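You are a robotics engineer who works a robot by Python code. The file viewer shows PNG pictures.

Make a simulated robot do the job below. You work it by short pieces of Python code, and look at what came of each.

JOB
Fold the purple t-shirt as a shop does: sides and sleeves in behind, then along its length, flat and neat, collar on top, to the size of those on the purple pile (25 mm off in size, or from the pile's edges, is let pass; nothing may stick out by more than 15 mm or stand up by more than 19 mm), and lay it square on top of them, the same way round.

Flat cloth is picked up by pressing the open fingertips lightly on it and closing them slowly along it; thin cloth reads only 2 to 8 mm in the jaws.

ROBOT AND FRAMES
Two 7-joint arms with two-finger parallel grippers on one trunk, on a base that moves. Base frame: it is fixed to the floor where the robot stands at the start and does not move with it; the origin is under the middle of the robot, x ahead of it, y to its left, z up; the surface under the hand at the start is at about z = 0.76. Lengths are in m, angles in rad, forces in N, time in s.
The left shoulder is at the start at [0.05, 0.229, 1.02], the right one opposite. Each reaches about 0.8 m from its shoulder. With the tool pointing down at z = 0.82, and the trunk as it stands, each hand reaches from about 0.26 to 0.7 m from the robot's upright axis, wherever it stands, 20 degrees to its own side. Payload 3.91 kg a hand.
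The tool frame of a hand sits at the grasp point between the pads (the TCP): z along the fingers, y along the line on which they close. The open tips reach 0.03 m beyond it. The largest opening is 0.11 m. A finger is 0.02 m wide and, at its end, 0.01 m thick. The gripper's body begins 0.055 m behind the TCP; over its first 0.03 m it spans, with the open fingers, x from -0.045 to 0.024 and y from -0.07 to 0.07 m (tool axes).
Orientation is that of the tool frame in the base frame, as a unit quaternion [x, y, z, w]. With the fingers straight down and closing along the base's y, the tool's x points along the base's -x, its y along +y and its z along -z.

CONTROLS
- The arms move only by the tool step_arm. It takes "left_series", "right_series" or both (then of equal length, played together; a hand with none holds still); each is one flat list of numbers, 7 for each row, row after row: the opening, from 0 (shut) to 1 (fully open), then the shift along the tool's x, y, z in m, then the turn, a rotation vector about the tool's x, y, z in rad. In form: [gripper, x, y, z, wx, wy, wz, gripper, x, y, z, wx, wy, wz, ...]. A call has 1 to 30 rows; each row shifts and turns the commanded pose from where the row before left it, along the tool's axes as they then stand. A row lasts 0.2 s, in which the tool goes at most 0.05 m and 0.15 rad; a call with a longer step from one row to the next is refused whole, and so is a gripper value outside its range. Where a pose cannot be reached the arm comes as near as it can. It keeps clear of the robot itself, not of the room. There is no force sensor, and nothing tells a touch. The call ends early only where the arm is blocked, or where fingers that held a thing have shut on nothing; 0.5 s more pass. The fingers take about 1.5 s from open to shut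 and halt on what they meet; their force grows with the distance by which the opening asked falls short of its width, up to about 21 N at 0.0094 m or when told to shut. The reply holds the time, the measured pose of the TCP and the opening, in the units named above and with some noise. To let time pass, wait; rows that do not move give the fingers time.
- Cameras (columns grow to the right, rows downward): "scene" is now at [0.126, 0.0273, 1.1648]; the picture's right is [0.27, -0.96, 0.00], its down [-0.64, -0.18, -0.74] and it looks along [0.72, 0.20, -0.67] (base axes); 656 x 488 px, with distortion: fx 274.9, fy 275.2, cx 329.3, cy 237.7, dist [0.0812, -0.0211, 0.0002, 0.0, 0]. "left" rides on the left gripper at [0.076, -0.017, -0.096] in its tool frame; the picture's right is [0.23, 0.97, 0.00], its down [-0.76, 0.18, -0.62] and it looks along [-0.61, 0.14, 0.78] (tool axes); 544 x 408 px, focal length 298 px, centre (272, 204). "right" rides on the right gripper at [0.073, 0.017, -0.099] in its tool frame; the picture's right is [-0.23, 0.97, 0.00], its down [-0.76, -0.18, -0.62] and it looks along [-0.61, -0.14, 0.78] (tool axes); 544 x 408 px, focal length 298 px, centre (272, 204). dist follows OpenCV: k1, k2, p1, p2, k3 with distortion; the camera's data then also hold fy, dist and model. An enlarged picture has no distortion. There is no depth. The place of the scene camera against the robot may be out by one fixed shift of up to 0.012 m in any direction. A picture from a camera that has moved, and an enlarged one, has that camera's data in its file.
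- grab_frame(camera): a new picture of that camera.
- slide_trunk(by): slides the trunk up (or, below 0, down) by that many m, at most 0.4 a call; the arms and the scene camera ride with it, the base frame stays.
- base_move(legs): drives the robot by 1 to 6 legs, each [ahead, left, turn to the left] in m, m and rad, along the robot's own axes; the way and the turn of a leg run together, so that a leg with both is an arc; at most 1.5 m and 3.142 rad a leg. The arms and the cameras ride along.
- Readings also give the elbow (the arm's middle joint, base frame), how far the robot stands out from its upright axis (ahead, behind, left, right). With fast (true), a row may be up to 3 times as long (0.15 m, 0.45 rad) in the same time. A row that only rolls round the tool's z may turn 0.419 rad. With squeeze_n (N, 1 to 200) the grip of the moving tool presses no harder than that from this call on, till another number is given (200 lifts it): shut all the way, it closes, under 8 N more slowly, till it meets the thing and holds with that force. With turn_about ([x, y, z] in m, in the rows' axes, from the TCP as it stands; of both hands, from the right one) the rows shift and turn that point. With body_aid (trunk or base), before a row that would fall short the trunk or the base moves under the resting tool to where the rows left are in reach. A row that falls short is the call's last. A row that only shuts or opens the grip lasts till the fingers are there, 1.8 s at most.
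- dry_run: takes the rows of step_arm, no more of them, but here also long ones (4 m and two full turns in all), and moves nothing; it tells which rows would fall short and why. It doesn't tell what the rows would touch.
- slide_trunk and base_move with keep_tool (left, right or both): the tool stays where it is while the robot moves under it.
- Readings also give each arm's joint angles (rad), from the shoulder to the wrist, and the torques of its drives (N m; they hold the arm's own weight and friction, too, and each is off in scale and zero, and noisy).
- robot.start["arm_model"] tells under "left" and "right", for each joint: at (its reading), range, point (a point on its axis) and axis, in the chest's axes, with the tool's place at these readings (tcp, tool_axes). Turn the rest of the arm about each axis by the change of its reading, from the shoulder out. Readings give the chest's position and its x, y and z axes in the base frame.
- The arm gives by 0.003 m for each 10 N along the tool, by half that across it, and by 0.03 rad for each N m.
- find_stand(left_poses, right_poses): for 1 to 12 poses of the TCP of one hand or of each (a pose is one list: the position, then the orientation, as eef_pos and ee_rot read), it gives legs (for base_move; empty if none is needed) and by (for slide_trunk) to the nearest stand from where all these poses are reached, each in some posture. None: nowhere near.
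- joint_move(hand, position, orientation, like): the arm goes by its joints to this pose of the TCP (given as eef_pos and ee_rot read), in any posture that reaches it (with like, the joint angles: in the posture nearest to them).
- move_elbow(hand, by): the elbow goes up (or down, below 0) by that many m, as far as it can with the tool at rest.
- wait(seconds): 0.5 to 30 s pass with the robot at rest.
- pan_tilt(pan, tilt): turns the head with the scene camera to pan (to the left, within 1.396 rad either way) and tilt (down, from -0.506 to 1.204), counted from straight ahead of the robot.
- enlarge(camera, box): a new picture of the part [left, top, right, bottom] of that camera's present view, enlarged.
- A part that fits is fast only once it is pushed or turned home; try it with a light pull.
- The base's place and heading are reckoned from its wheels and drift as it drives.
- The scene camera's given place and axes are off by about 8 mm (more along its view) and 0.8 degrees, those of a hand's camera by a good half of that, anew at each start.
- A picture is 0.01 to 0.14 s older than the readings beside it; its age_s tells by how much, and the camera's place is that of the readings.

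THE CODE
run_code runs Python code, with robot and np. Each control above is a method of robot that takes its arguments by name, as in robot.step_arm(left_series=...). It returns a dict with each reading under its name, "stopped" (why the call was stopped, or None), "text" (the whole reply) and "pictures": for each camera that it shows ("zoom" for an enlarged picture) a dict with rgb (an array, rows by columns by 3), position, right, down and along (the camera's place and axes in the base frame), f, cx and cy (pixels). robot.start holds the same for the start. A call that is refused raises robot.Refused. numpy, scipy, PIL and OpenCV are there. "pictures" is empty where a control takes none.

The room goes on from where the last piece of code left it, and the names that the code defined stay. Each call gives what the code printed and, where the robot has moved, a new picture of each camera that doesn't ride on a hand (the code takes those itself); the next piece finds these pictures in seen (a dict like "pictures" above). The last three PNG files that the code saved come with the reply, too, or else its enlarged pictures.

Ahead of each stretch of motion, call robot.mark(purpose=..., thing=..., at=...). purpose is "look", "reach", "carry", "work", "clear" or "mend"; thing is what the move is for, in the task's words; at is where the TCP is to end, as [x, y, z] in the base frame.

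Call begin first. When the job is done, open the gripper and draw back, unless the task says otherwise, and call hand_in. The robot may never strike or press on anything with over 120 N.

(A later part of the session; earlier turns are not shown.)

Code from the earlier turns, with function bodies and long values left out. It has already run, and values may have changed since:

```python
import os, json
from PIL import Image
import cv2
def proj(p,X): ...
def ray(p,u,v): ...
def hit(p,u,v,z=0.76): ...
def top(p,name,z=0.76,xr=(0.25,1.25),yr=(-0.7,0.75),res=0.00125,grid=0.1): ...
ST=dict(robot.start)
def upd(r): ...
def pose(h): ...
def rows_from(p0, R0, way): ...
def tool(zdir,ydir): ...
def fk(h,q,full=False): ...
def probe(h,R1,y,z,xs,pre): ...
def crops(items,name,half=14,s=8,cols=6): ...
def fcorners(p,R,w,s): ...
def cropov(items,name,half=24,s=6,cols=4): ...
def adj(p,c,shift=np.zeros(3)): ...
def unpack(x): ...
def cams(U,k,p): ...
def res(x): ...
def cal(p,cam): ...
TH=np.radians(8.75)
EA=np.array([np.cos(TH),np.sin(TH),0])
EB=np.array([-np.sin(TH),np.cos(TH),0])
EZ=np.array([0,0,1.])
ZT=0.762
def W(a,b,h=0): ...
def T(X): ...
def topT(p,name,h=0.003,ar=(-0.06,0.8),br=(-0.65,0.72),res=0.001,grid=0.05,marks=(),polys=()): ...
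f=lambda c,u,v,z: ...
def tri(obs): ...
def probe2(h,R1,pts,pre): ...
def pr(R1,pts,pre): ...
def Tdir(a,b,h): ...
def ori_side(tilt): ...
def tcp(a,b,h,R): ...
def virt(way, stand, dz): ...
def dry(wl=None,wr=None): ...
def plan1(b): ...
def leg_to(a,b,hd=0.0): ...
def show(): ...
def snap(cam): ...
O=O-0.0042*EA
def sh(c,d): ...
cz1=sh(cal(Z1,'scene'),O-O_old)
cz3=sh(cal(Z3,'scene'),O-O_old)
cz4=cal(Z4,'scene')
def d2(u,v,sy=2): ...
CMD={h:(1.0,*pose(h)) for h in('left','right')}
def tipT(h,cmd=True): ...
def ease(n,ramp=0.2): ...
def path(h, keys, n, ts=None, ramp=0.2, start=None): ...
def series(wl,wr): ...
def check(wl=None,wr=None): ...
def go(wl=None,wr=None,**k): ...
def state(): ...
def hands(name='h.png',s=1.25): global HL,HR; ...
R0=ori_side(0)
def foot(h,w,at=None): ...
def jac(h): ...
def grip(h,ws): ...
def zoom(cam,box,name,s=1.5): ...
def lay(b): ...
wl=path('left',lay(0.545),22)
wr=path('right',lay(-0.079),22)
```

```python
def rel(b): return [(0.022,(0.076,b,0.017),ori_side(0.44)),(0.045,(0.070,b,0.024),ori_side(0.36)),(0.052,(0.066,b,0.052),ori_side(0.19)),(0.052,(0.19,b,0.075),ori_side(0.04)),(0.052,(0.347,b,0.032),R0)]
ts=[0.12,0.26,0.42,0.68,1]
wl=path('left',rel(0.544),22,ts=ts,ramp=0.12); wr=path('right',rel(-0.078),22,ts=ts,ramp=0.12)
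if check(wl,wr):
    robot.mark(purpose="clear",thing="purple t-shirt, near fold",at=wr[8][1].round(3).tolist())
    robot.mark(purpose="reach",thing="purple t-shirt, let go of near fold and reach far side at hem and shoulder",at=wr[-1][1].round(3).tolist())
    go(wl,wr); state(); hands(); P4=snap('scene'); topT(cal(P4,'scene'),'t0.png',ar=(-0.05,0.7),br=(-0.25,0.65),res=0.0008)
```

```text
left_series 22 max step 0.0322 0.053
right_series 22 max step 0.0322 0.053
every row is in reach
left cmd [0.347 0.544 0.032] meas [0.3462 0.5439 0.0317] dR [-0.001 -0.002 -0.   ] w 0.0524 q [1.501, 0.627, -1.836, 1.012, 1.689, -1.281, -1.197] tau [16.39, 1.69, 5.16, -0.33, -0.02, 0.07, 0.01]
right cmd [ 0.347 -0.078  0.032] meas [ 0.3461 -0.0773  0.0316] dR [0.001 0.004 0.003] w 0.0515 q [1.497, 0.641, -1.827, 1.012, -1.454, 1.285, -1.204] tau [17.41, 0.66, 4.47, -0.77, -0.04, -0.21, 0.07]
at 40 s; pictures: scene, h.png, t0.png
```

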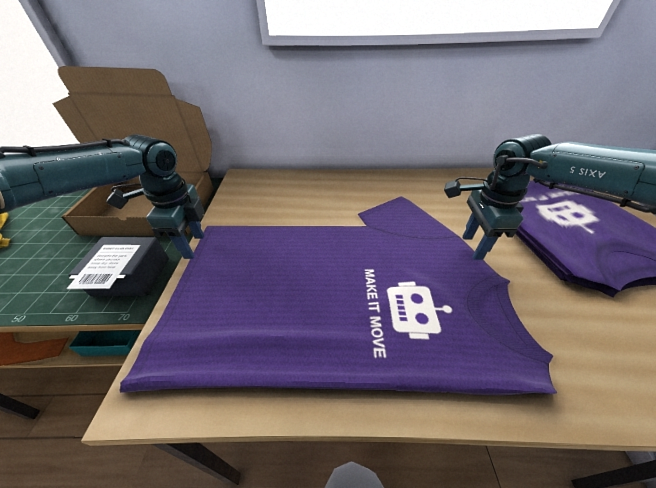

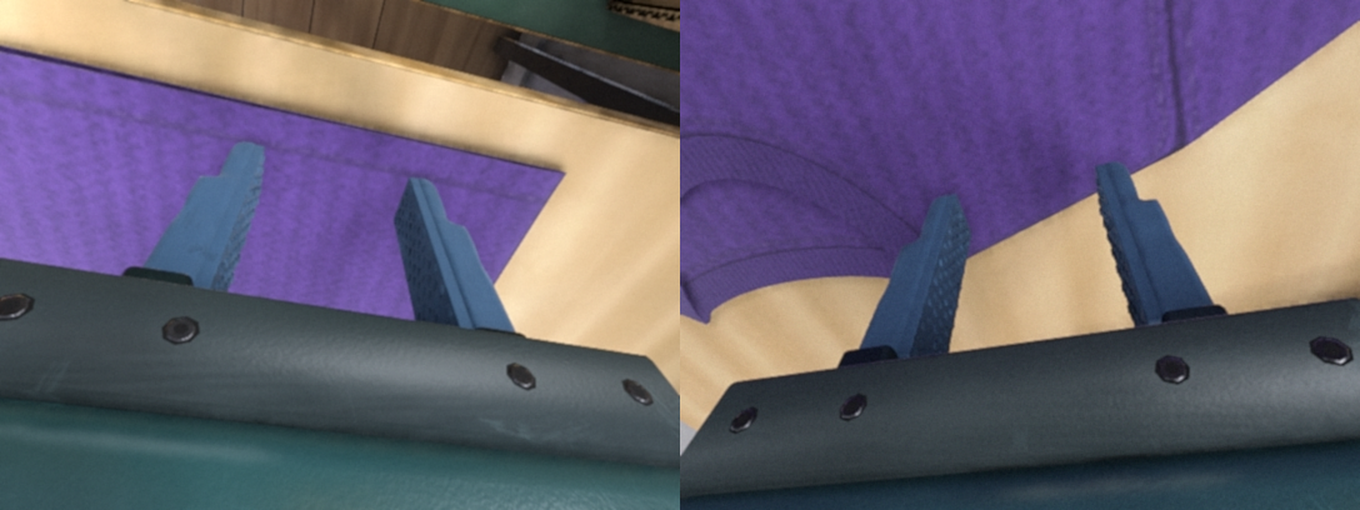

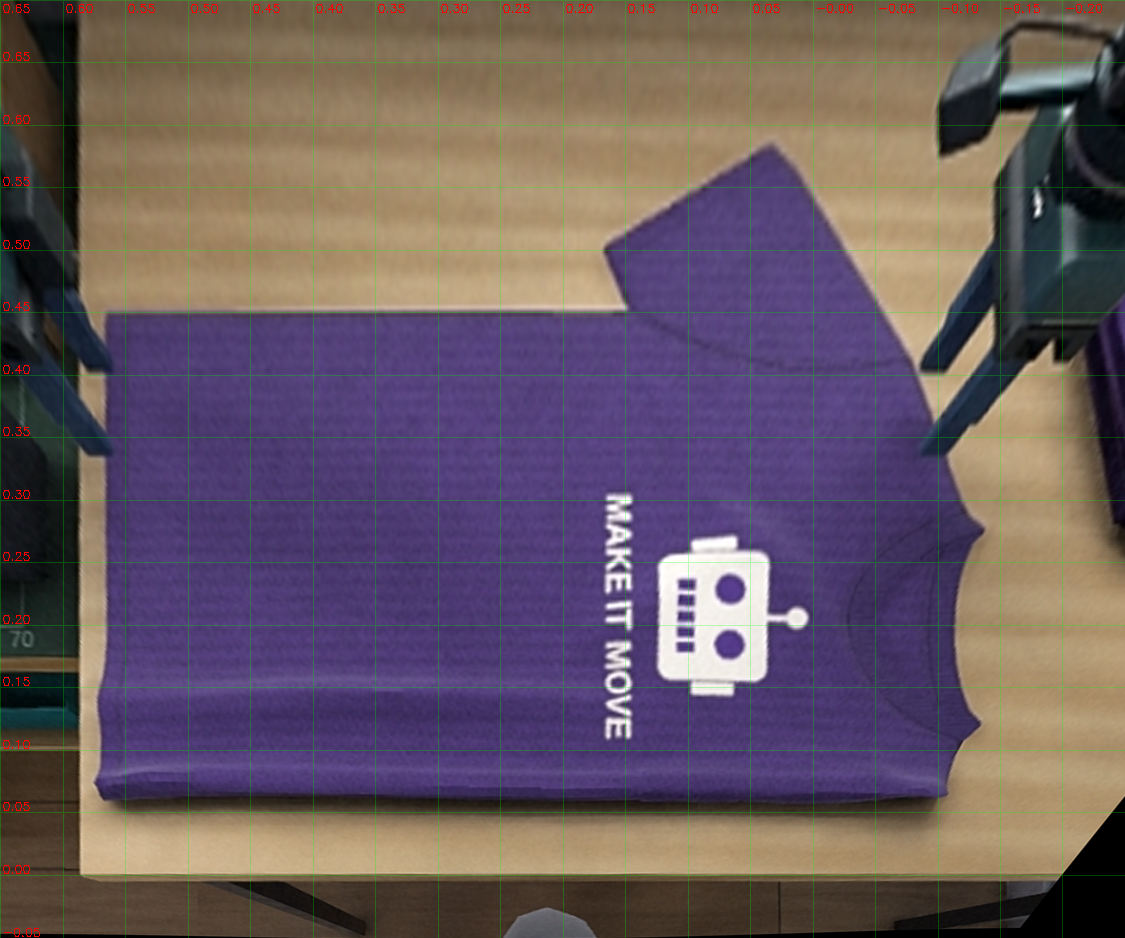

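```python
zoom('scene',[100,300,240,405],'z1.png',1.5); zoom('scene',[450,300,590,405],'z2.png',1.5)
def both(arL,brL,arR,brR,w=0.05,h=0.002,name='ab.png',pl=None,pr_=None):
    topT(cal(HL,'left'),'a.png',h=h,ar=arL,br=brL,res=0.0004,grid=0.02,polys=pl or foot('left',w))
    topT(cal(HR,'right'),'b.png',h=h,ar=arR,br=brR,res=0.0004,grid=0.02,polys=pr_ or foot('right',w))
    A=np.array(Image.open('a.png'));B=np.array(Image.open('b.png')); n=min(len(A),len(B))
    Image.fromarray(np.hstack([A[:n],B[:n]])).save(name); os.remove('a.png'); os.remove('b.png')
both((0.23,0.48),(0.44,0.64),(0.23,0.48),(-0.18,0.02))
```

```text
at 40 s; pictures: z1.png, z2.png, ab.png
```

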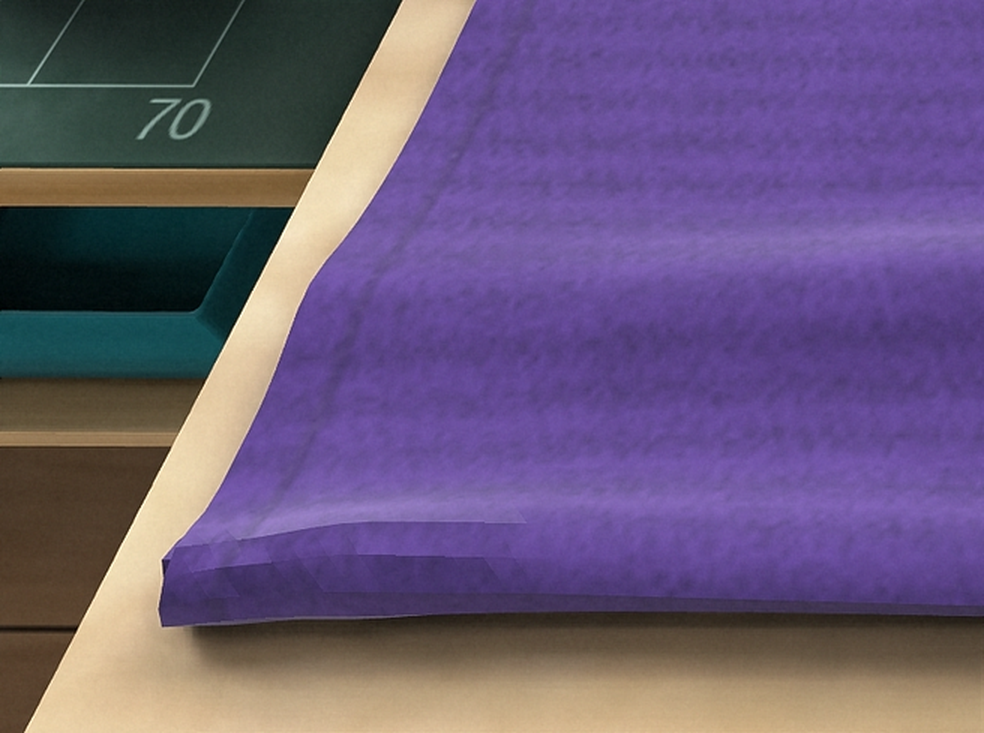

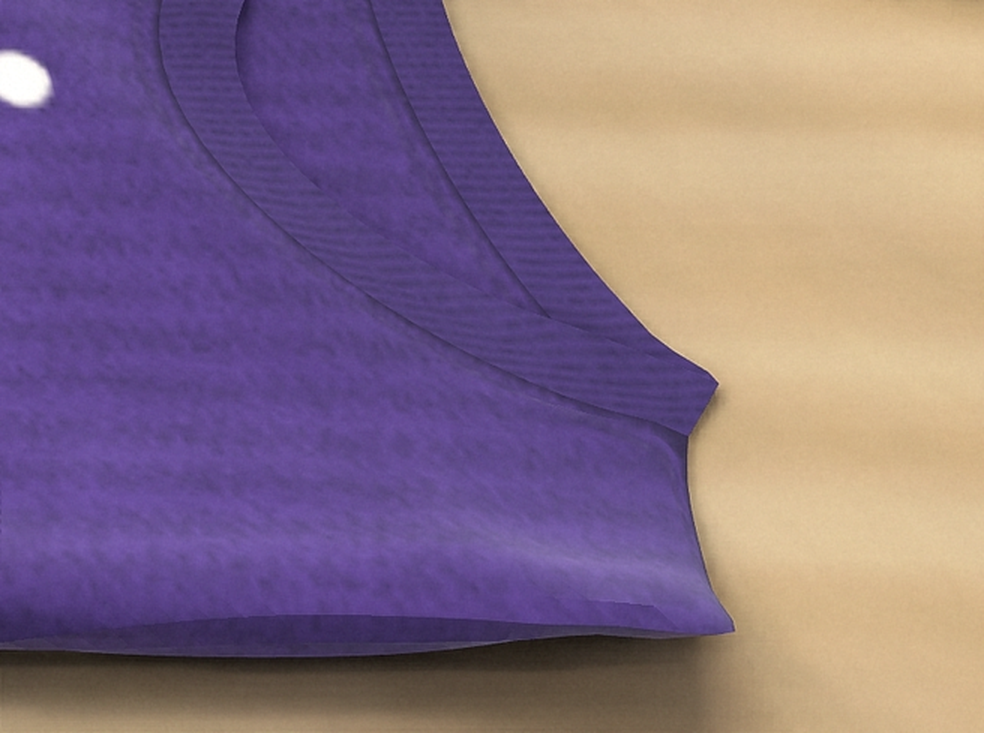

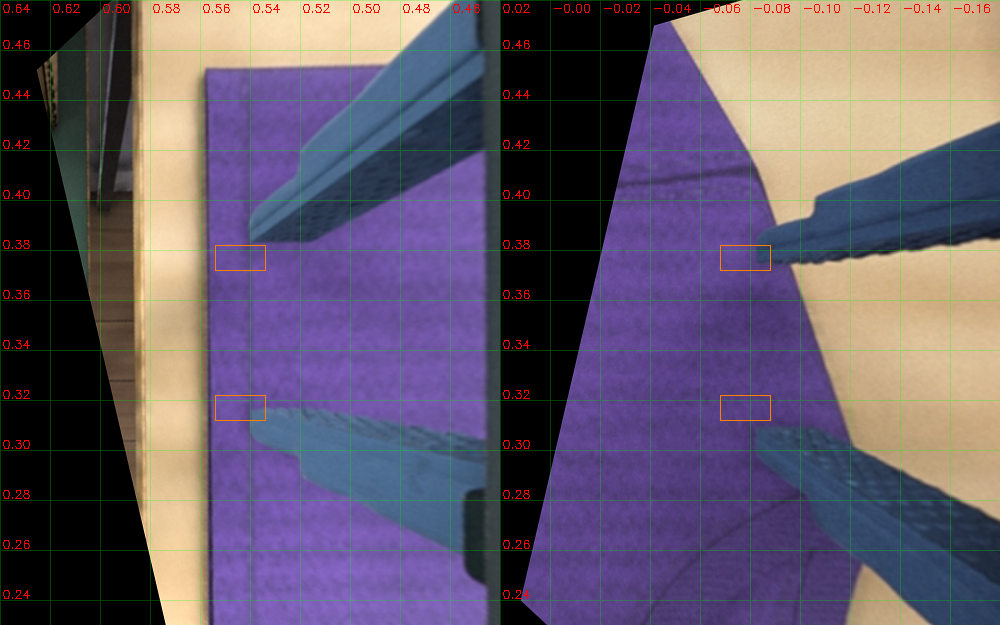

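```python
wl=path('left',[(0.052,(0.350,0.540,0.012),R0),(0.052,(0.350,0.540,-0.0003),R0)],6,ts=[0.45,1])
wr=path('right',[(0.052,(0.349,-0.080,0.012),R0),(0.052,(0.349,-0.080,-0.0003),R0)],6,ts=[0.45,1])
go(wl,wr); state(); hands()
```

```text
left cmd [ 3.5e-01  5.4e-01 -3.0e-04] meas [0.3503 0.5399 0.0032] dR [-0.006 -0.    -0.   ] w 0.0524 q [1.452, 0.576, -1.864, 0.934, 1.707, -1.222, -1.223] tau [13.54, 0.39, 4.25, -0.51, 0.18, 0.16, -0.04]
right cmd [ 3.49e-01 -8.00e-02 -3.00e-04] meas [ 0.3481 -0.0805  0.003 ] dR [-0.002  0.004  0.003] w 0.0515 q [1.436, 0.609, -1.827, 0.939, -1.459, 1.236, -1.239] tau [13.93, -0.84, 3.8, -0.74, 0.21, -0.23, 0.05]
at 42 s; pictures: scene, h.png
```

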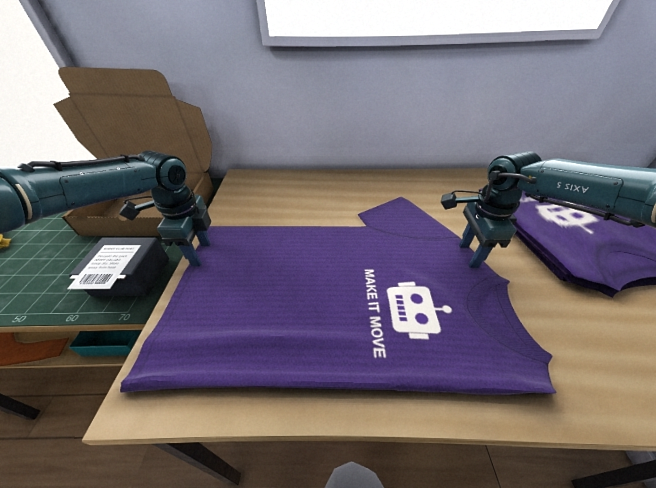

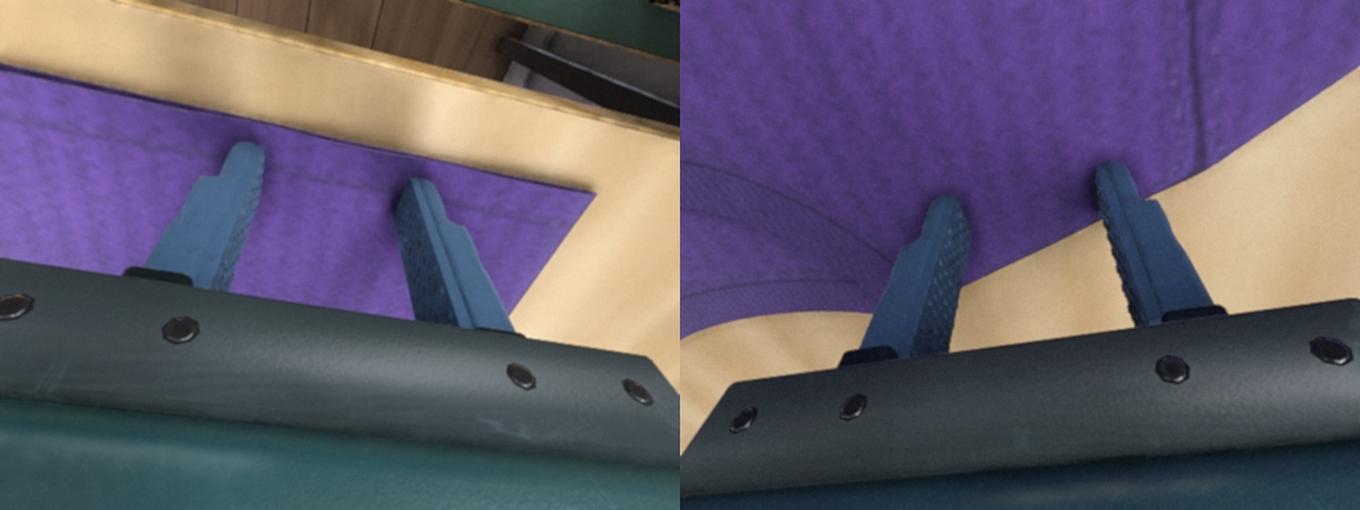

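```python
def close_keep(h,w0,ws,dirv,wend=0.005):
    g,p,R=CMD[h]; return [(float(w/0.11),p+dirv*(w0-max(w,wend))/2,R) for w in ws]
ws=[0.048,0.044,0.040,0.036,0.032,0.028,0.024,0.020,0.016,0.012,0.006,0.0,0.0,0.0,0.0]
robot.mark(purpose="reach",thing="purple t-shirt, pinch far fold line",at=(CMD['right'][1]-0.0235*EA).round(3).tolist())
go(close_keep('left',0.052,ws,-EA),close_keep('right',0.052,ws,-EA)); state(); hands(); zoom('left',[225,85,325,160],'z1.png');
```

```text
left cmd [ 3.265e-01  5.400e-01 -3.000e-04] meas [0.3277 0.5395 0.0032] dR [-0.003 -0.    -0.   ] w 0.0037 q [1.47, 0.66, -1.873, 1.101, 1.665, -1.208, -1.136] tau [12.44, 1.83, 3.88, -0.42, 0.03, -0.22, -0.03]
right cmd [ 3.255e-01 -8.000e-02 -3.000e-04] meas [ 0.3259 -0.0792  0.003 ] dR [-0.003  0.005  0.003] w 0.0074 q [1.475, 0.689, -1.883, 1.108, -1.463, 1.199, -1.157] tau [13.03, 0.82, 3.46, -0.24, 0.1, 0.22, 0.02]
at 50 s; pictures: scene, h.png, z1.png
```

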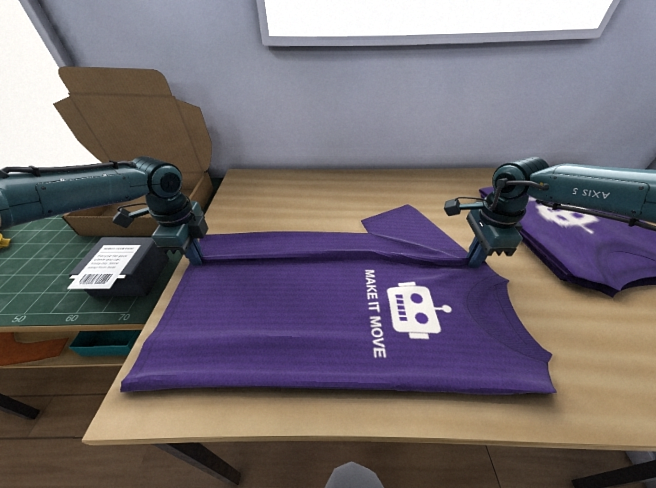

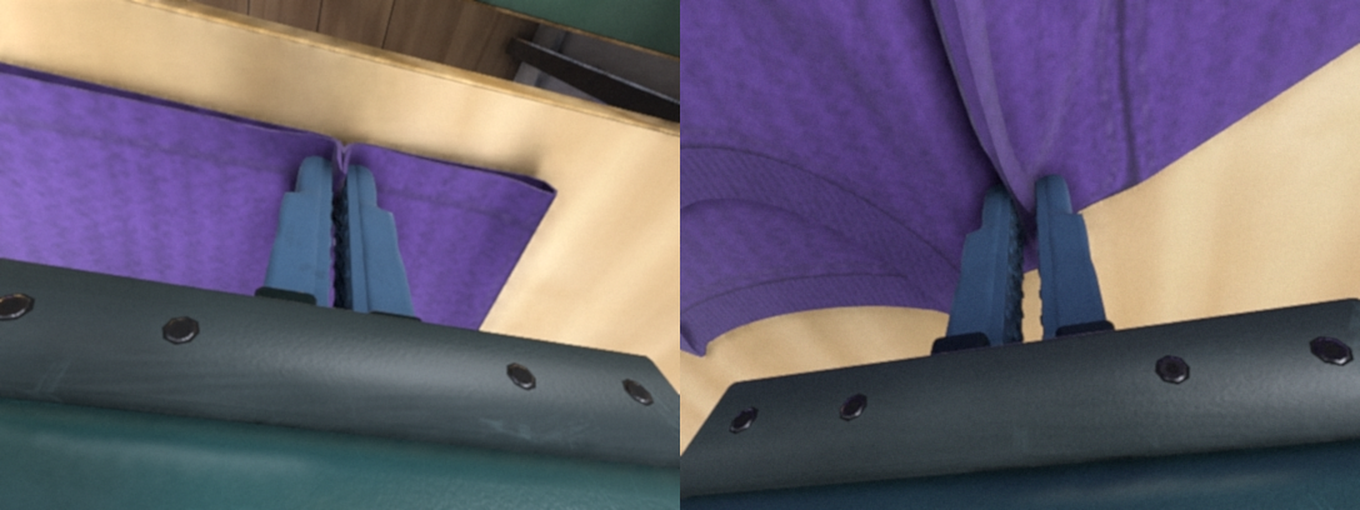

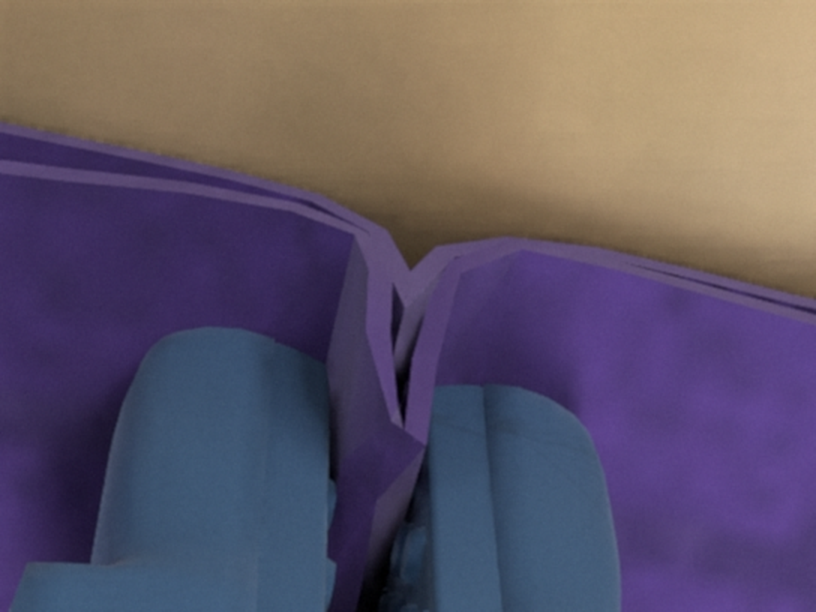

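```python
robot.mark(purpose="work",thing="purple t-shirt, fold far side and sleeve in behind",at=tcp(0.328,-0.08,0.016,R0).round(3).tolist())
def arc(b): return [(0,(0.06+rr*np.cos(t),b,rr*np.sin(t)),R0) for t,rr in zip(np.radians([8,22,38,54,70,86]),[0.261,0.256,0.252,0.25,0.25,0.25])]
wl=path('left',arc(0.542),22); wr=path('right',arc(-0.082),22)
if check(wl,wr):
    go(wl,wr); state(); hands()
```

```text
left_series 22 max step 0.0205 0.0
right_series 22 max step 0.0205 0.0
every row is in reach
left cmd [0.0774 0.542  0.2494] meas [0.0773 0.5423 0.249 ] dR [-0.003  0.003 -0.   ] w 0.0037 q [2.084, 1.349, -1.7, 2.248, 1.89, -1.789, -0.646] tau [6.35, -3.01, 5.36, -1.67, -0.03, -0.07, -0.04]
right cmd [ 0.0774 -0.082   0.2494] meas [ 0.0764 -0.0819  0.2489] dR [-0.003 -0.     0.003] w 0.0043 q [2.058, 1.391, -1.667, 2.243, -1.262, 1.812, -0.681] tau [8.5, -3.74, 5.2, -1.58, -0.15, 0.13, 0.07]
at 55 s; pictures: scene, h.png
```

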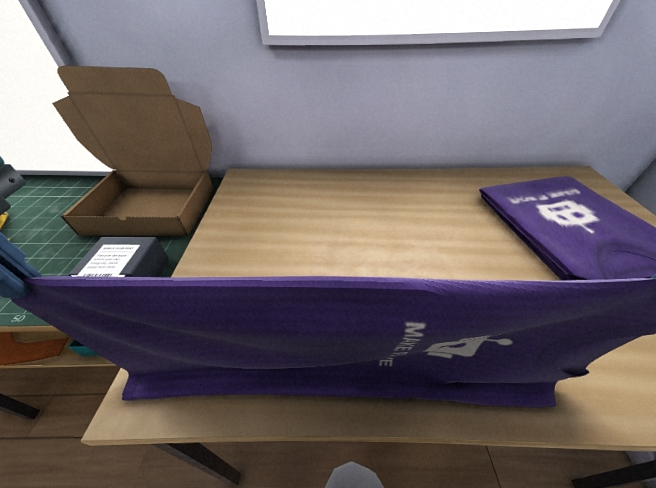

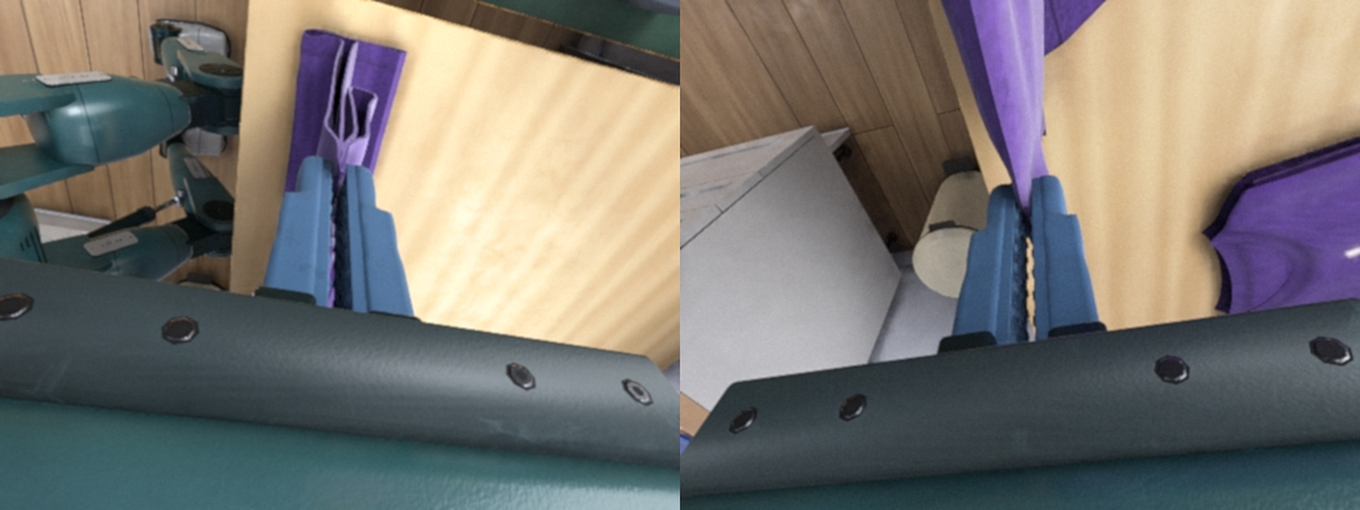

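```python
c=cal(P4,'scene'); d=ray(c,420.5,234.5)
for a in (0.35,0.365,0.38):
    t=(a-T(c['position'])[0])/(d@EA); print(T(c['position']+t*d).round(3))
zoom('right',[190,0,390,150],'z1.png'); zoom('left',[190,0,390,150],'z2.png')
P5=snap('scene'); topT(cal(P5,'scene'),'t0.png',h=0.008,ar=(-0.05,0.3),br=(-0.25,0.65),res=0.0008)
cr=cal(HR,'right')
for uv in [(292,43),(340,2),(320,25)]: print(T(hit(cr,*uv,ZT+0.005)).round(3))
cl=cal(HL,'left')
for uv in [(242,25),(325,41)]: print(T(hit(cl,*uv,ZT+0.008)).round(3))
```

```text
[0.35  0.044 0.067]
[0.365 0.037 0.053]
[0.38  0.03  0.039]
[ 0.095 -0.079  0.005]
[ 0.15  -0.053  0.005]
[ 0.127 -0.068  0.005]
[0.048 0.553 0.008]
[0.139 0.559 0.008]
at 56 s; pictures: z1.png, z2.png, t0.png
```

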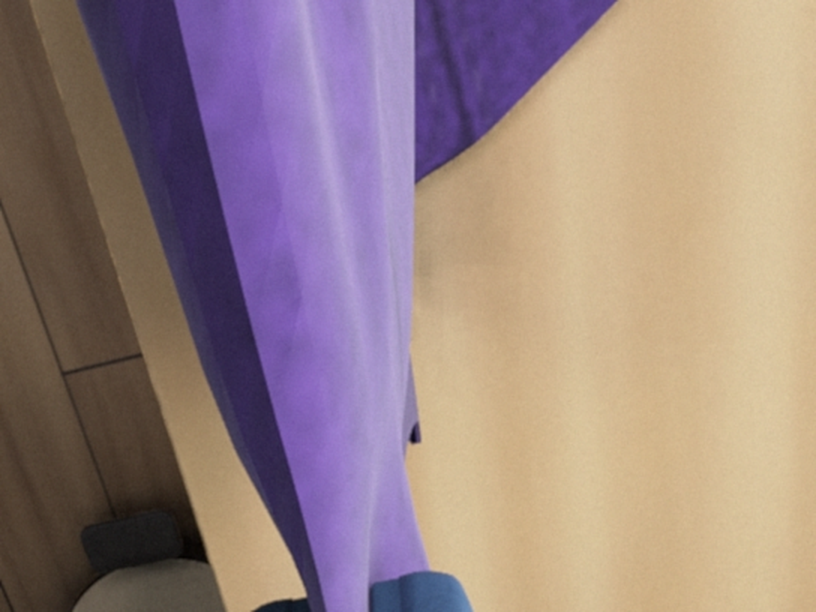

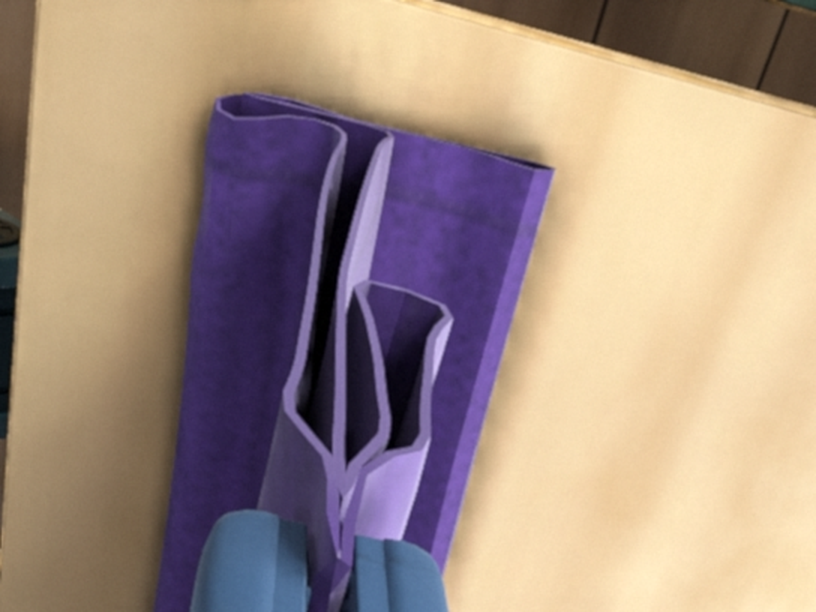

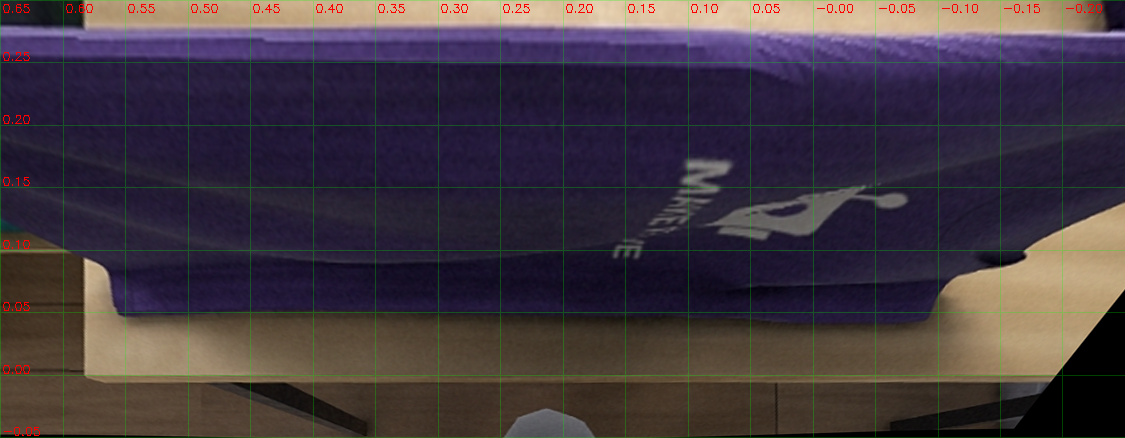

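```python
def lay2(b): return [(0,(0.10,b,0.228),R0),(0,(0.142,b,0.198),R0),(0,(0.225,b,0.125),ori_side(-0.08)),(0,(0.325,b,0.018),ori_side(-0.2))]
wl=path('left',lay2(0.542),21); wr=path('right',lay2(-0.082),21)
if check(wl,wr):
    go(wl,wr); state(); hands(); P4=snap('scene'); topT(cal(P4,'scene'),'t0.png',h=0.008,ar=(-0.05,0.5),br=(-0.25,0.65),res=0.0008)
```

```text
left_series 21 max step 0.0201 0.015
right_series 21 max step 0.0201 0.015
every row is in reach
left cmd [0.325 0.542 0.018] meas [0.3249 0.5417 0.0179] dR [ 0.001 -0.003  0.004] w 0.0037 q [1.463, 0.506, -1.868, 0.791, 1.808, -1.45, -1.318] tau [16.95, 2.06, 4.17, -0.79, -0.1, -0.14, 0.0]
right cmd [ 0.325 -0.082  0.018] meas [ 0.3242 -0.0819  0.0181] dR [-0.     0.006  0.003] w 0.0043 q [1.463, 0.534, -1.862, 0.792, -1.335, 1.452, -1.333] tau [17.44, 0.65, 3.64, -1.53, -0.07, 0.05, 0.03]
at 61 s; pictures: scene, h.png, t0.png
```

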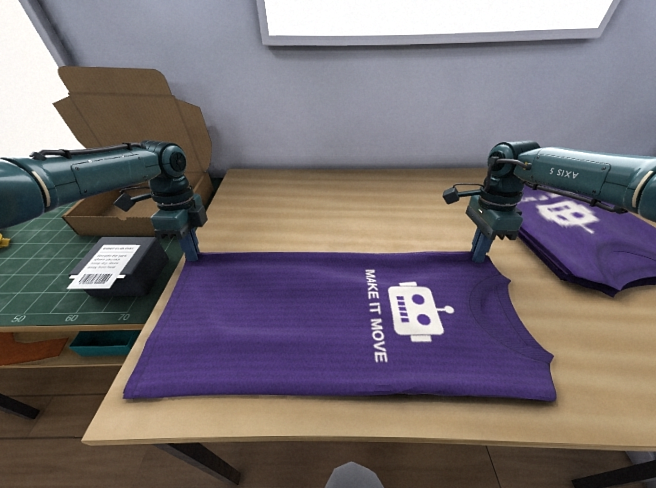

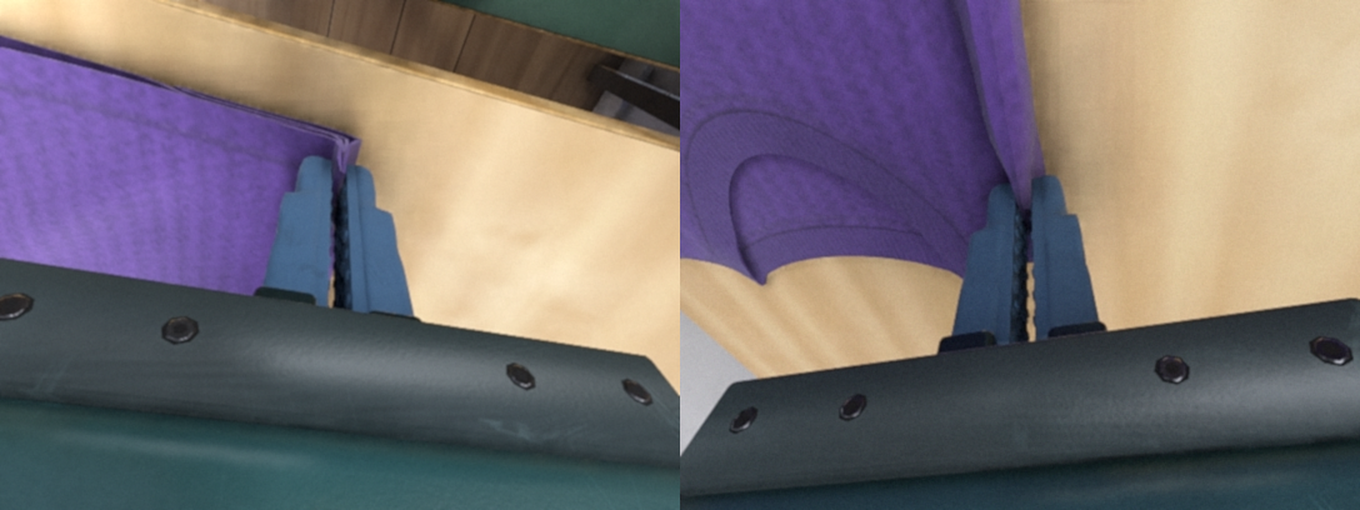

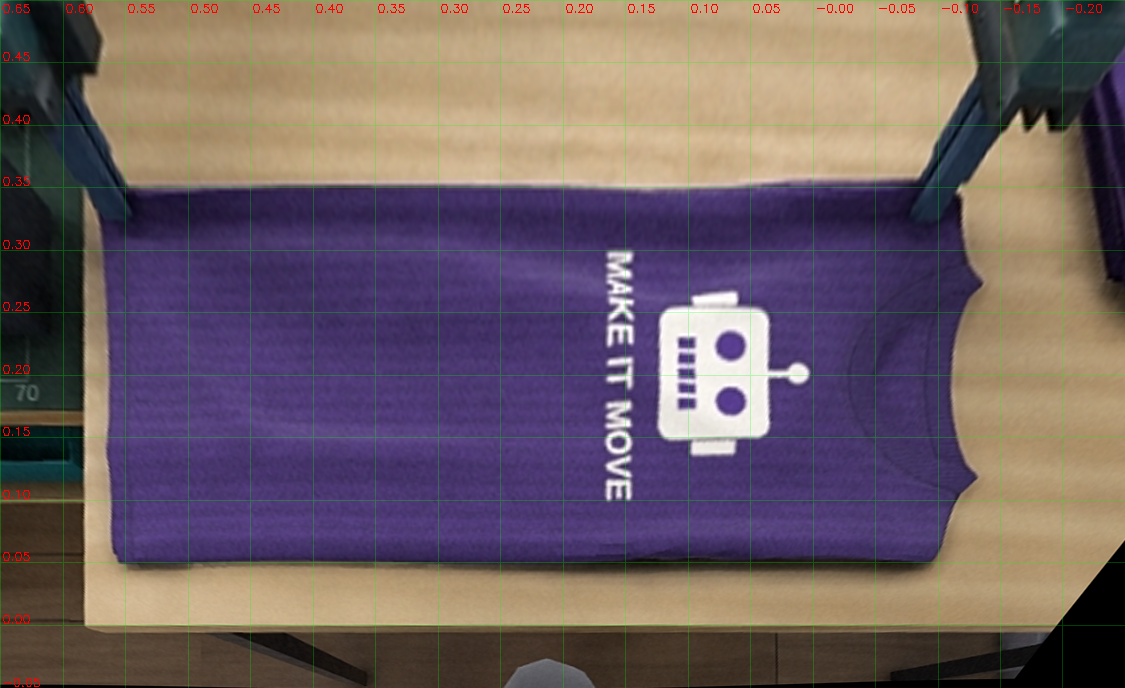

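```python
PH=np.radians(12.4); ES=np.array([np.cos(PH),np.sin(PH)]); ETv=np.array([-np.sin(PH),np.cos(PH)])
PF=np.array([0.609,-0.318])   # middle of the pile's far edge
def PP(s,t,h): return (*(PF+(s-0.358)*ES+t*ETv),h)
def ori(yaw,tilt=0.0,lean=0.0):
    # yaw: closing direction (table axes); tilt: fingers point along the closing direction; lean: fingers point to its left
    c=Tdir(np.cos(yaw),np.sin(yaw),0); l=Tdir(-np.sin(yaw),np.cos(yaw),0)
    z=np.sin(tilt)*c-np.cos(tilt)*EZ; y=np.cos(tilt)*c+np.sin(tilt)*EZ
    return tool(np.cos(lean)*z+np.sin(lean)*l,y)
RM=ori(np.pi/2)
def K(g,x,R): return (g,tcp(*x,R),R)
def rot_keys(c,yaw,h,half=0.125,tilt=0):
    l=np.array([-np.sin(yaw),np.cos(yaw)]); R=ori(yaw,tilt)
    return K(0,(*(np.array(c)+half*l),h),R),K(0,(*(np.array(c)-half*l),h),R)
seq=[rot_keys((0.195,0.232),np.pi/2,0.04),rot_keys((0.195,0.232),np.pi/2,0.0),rot_keys((0.195,0.10),np.pi/2,0.14),rot_keys((0.195,0.09),np.pi/2,0.26),rot_keys((0.195,0.09),np.pi/2,0.375),
     rot_keys((0.19,0.10),1.1,0.375),rot_keys((0.18,0.10),0.6,0.375,tilt=0.15),rot_keys((0.18,0.10),PH,0.375,tilt=0.3)]
print(dry([K(0.5,(0.33,0.54,0.07),R0)]+[s[0] for s in seq],[K(0.5,(0.33,-0.08,0.07),R0)]+[s[1] for s in seq]))
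for tl in (0.5,0.7):
    R=ori(PH,tl)
    d=robot.find_stand(left_poses=[[*tcp(*PP(0.335,0.125,0.05),R),*R.as_quat()]],right_poses=[[*tcp(*PP(0.335,-0.125,0.05),R),*R.as_quat()]]); print(tl,d['legs'],d['by'])
```

```text
every row is in reach
0.5 None None
0.7 None None
at 61 s; pictures: scene
```

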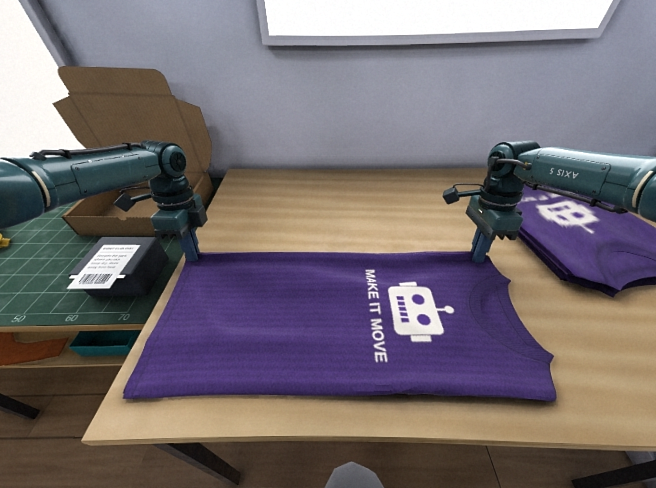

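```python
def stand_of(legs):
    x,y,th=ST['robot x, y, heading']
    for a,l,t in legs:
        d=np.array([a,l])
        if abs(t)>1e-6: d=np.array([[np.sin(t),-(1-np.cos(t))],[1-np.cos(t),np.sin(t)]])/t@d
        x+=np.cos(th)*d[0]-np.sin(th)*d[1]; y+=np.sin(th)*d[0]+np.cos(th)*d[1]; th+=t
    return np.r_[T([x,y])[:2],th-TH].round(3)
def wrist(g): return T(g[1]-g[2].apply([0,0,0.19]))
for s_ in (0.335,0.30,0.25,0.2):
  for tl in (0.6,0.9,1.1):
    R=ori(PH,tl,-0.3)
    d=robot.find_stand(left_poses=[[*tcp(*PP(s_,0.125,0.05),R),*R.as_quat()]],right_poses=[[*tcp(*PP(s_,-0.125,0.05),R),*R.as_quat()]])
    print(s_,tl,d['legs'],d['by'],stand_of(d['legs']) if d['legs'] is not None else None)
for st in [(-0.16,-0.12,0),(-0.15,-0.12,0),(-0.18,-0.12,0),(-0.18,-0.08,0)]:
    for tl,ln in [(0.6,0),(0.6,-0.25),(0.8,-0.25)]:
        R=ori(PH,tl,ln); out=[]
        for sg in(1,-1):
            w=wrist(K(0,PP(0.335,sg*0.125,0.05),R)); S=np.array([st[0]+0.05,st[1]+sg*0.229]); out.append((round(np.linalg.norm(w[:2]-S),3),round(w[2]+ZT,3)))
        print(st,tl,ln,out)
```

```text
0.335 0.6 None None None
0.335 0.9 None None None
0.335 1.1 None None None
0.3 0.6 None None None
0.3 0.9 [[0.075, -0.3, 0.0]] -0.2 [-0.167 -0.065  0.002]
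0.3 1.1 [[0.075, -0.3, 0.0]] -0.2 [-0.167 -0.065  0.002]
0.25 0.6 [[0.075, -0.3, 0.0]] -0.1 [-0.167 -0.065  0.002]
0.25 0.9 [[0.075, -0.3, 0.0]] -0.2 [-0.167 -0.065  0.002]
0.25 1.1 [[0.075, -0.3, 0.0]] -0.2 [-0.167 -0.065  0.002]
0.2 0.6 [[0.075, -0.3, 0.0]] -0.1 [-0.167 -0.065  0.002]
0.2 0.9 [[0.075, -0.3, 0.0], [0.0, 0.0, -0.262]] -0.1 [-0.167 -0.065 -0.26 ]
0.2 1.1 [[0.075, -0.3, 0.0], [0.0, 0.0, -0.262]] -0.1 [-0.167 -0.065 -0.26 ]
(-0.16, -0.12, 0) 0.6 0 [(np.float64(0.643), np.float64(0.994)), (np.float64(0.614), np.float64(0.994))]
(-0.16, -0.12, 0) 0.6 -0.25 [(np.float64(0.61), np.float64(0.988)), (np.float64(0.598), np.float64(0.988))]
(-0.16, -0.12, 0) 0.8 -0.25 [(np.float64(0.585), np.float64(0.961)), (np.float64(0.567), np.float64(0.961))]
(-0.15, -0.12, 0) 0.6 0 [(np.float64(0.635), np.float64(0.994)), (np.float64(0.605), np.float64(0.994))]
(-0.15, -0.12, 0) 0.6 -0.25 [(np.float64(0.601), np.float64(0.988)), (np.float64(0.588), np.float64(0.988))]
(-0.15, -0.12, 0) 0.8 -0.25 [(np.float64(0.577), np.float64(0.961)), (np.float64(0.558), np.float64(0.961))]
(-0.18, -0.12, 0) 0.6 0 [(np.float64(0.661), np.float64(0.994)), (np.float64(0.634), np.float64(0.994))]
(-0.18, -0.12, 0) 0.6 -0.25 [(np.float64(0.628), np.float64(0.988)), (np.float64(0.618), np.float64(0.988))]
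(-0.18, -0.12, 0) 0.8 -0.25 [(np.float64(0.603), np.float64(0.961)), (np.float64(0.587), np.float64(0.961))]
(-0.18, -0.08, 0) 0.6 0 [(np.float64(0.682), np.float64(0.994)), (np.float64(0.643), np.float64(0.994))]
(-0.18, -0.08, 0) 0.6 -0.25 [(np.float64(0.647), np.float64(0.988)), (np.float64(0.624), np.float64(0.988))]
(-0.18, -0.08, 0) 0.8 -0.25 [(np.float64(0.623), np.float64(0.961)), (np.float64(0.594), np.float64(0.961))]
at 61 s; pictures: scene
```

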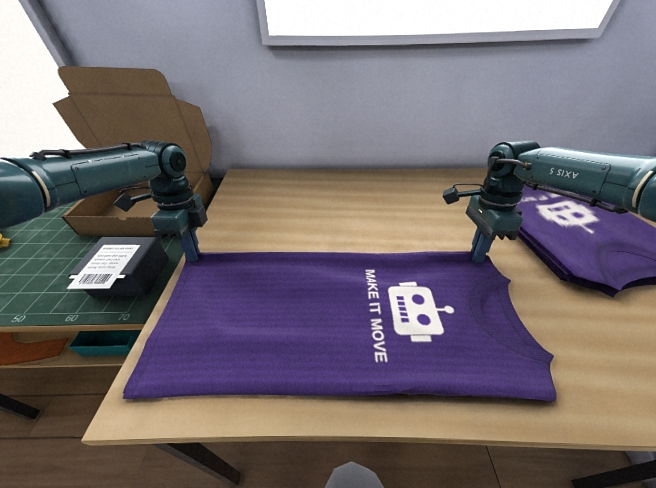

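```python
def rel2(b): return [(0.022,(0.335,b,0.018),ori_side(-0.16)),(0.045,(0.352,b,0.018),ori_side(-0.08)),(0.056,(0.366,b,0.026),ori_side(-0.02)),(0.06,(0.365,b,0.065),R0)]
ts=[0.22,0.48,0.68,1]
wl=path('left',rel2(0.541),10,ts=ts,ramp=0.12); wr=path('right',rel2(-0.081),10,ts=ts,ramp=0.12)
if check(wl,wr):
    robot.mark(purpose="clear",thing="purple t-shirt, far fold",at=wr[-1][1].round(3).tolist())
    go(wl,wr); state(); hands(); P4=snap('scene'); topT(cal(P4,'scene'),'t0.png',h=0.008,ar=(-0.05,0.5),br=(-0.25,0.65),res=0.0007)
```

```text
left_series 10 max step 0.0153 0.034
right_series 10 max step 0.0153 0.034
every row is in reach
left cmd [0.365 0.541 0.065] meas [0.3651 0.5416 0.0646] dR [ 0.002 -0.001 -0.   ] w 0.0598 q [1.564, 0.562, -1.862, 0.902, 1.756, -1.337, -1.255] tau [16.3, 0.43, 5.03, -1.17, 0.12, -0.06, -0.07]
right cmd [ 0.365 -0.081  0.065] meas [ 0.3645 -0.0815  0.0649] dR [-0.003  0.003  0.003] w 0.0592 q [1.557, 0.595, -1.841, 0.915, -1.407, 1.339, -1.265] tau [16.85, -0.73, 4.61, -1.05, 0.17, -0.06, -0.03]
at 63 s; pictures: scene, h.png, t0.png
```

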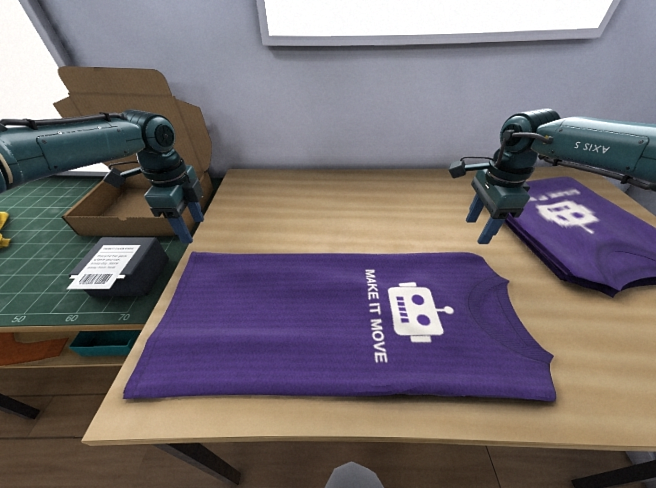

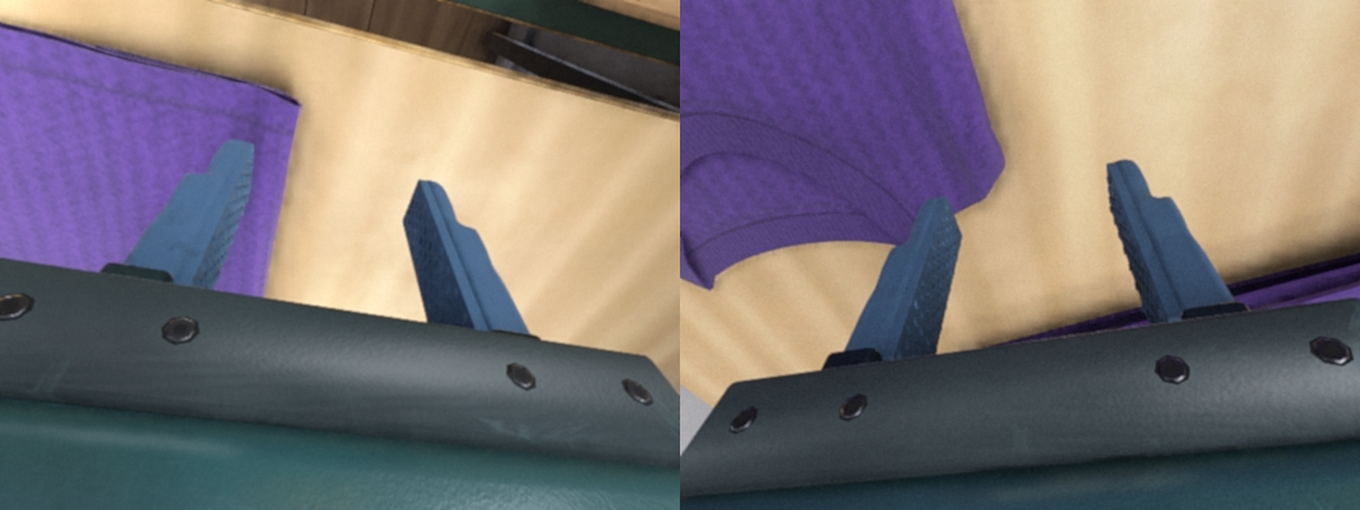

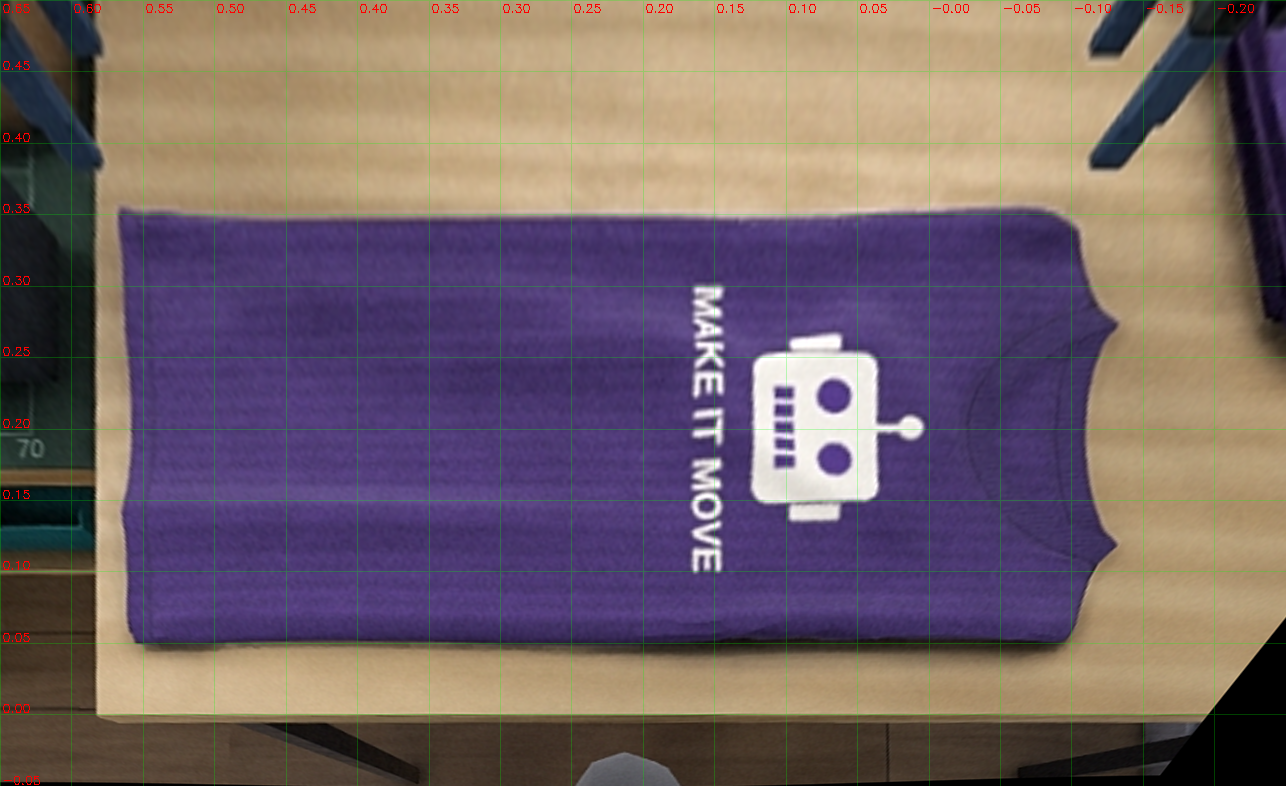

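```python
def topP(p,h,res=0.0008,sr=(-0.06,0.42),tr=(-0.2,0.2),grid=0.02,lab=''):
    S=np.arange(sr[1],sr[0],-res); Tt=np.arange(tr[1],tr[0],-res)
    A,B=np.meshgrid(S,Tt,indexing='ij')
    ab=PF+(A[...,None]-0.358)*ES+B[...,None]*ETv
    X=O+ab[...,:1]*EA+ab[...,1:]*EB+(ZT+h)*EZ
    uv=proj(p,X).astype(np.float32); im=cv2.remap(p['rgb'],uv[...,0],uv[...,1],cv2.INTER_CUBIC)
    px=lambda s,t:(int(round((tr[1]-t)/res)),int(round((sr[1]-s)/res)))
    ov=im.copy()
    for s in np.arange(np.ceil(sr[0]/grid-1e-9)*grid,sr[1],grid): cv2.line(ov,px(s,tr[1]),px(s,tr[0]),(0,255,0),1)
    for t in np.arange(np.ceil(tr[0]/grid-1e-9)*grid,tr[1],grid): cv2.line(ov,px(sr[0],t),px(sr[1],t),(0,255,0),1)
    im=cv2.addWeighted(ov,0.15,im,0.85,0)
    for s in np.arange(np.ceil(sr[0]/0.04-1e-9)*0.04,sr[1],0.04): cv2.putText(im,f'{s:.2f}',(1,px(s,0)[1]+4),0,0.35,(255,0,0),1)
    for t in np.arange(np.ceil(tr[0]/0.04-1e-9)*0.04,tr[1],0.04): cv2.putText(im,f'{t:.2f}',(px(0,t)[0]-14,10),0,0.35,(255,0,0),1)
    cv2.rectangle(im,px(0.358,0.144),px(0,-0.144),(255,128,0),1); cv2.putText(im,lab,(40,im.shape[0]-8),0,0.5,(255,255,0),1)
    return im
Image.fromarray(np.hstack([topP(c,0.028,res=0.0009,lab=n) for n,c in(('Z1',cz1),('Z3',cz3),('Z4',cz4))])).save('p.png')
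zoom('scene',[330,330,570,420],'z1.png',2);
```

```text
at 63 s; pictures: p.png, z1.png
```

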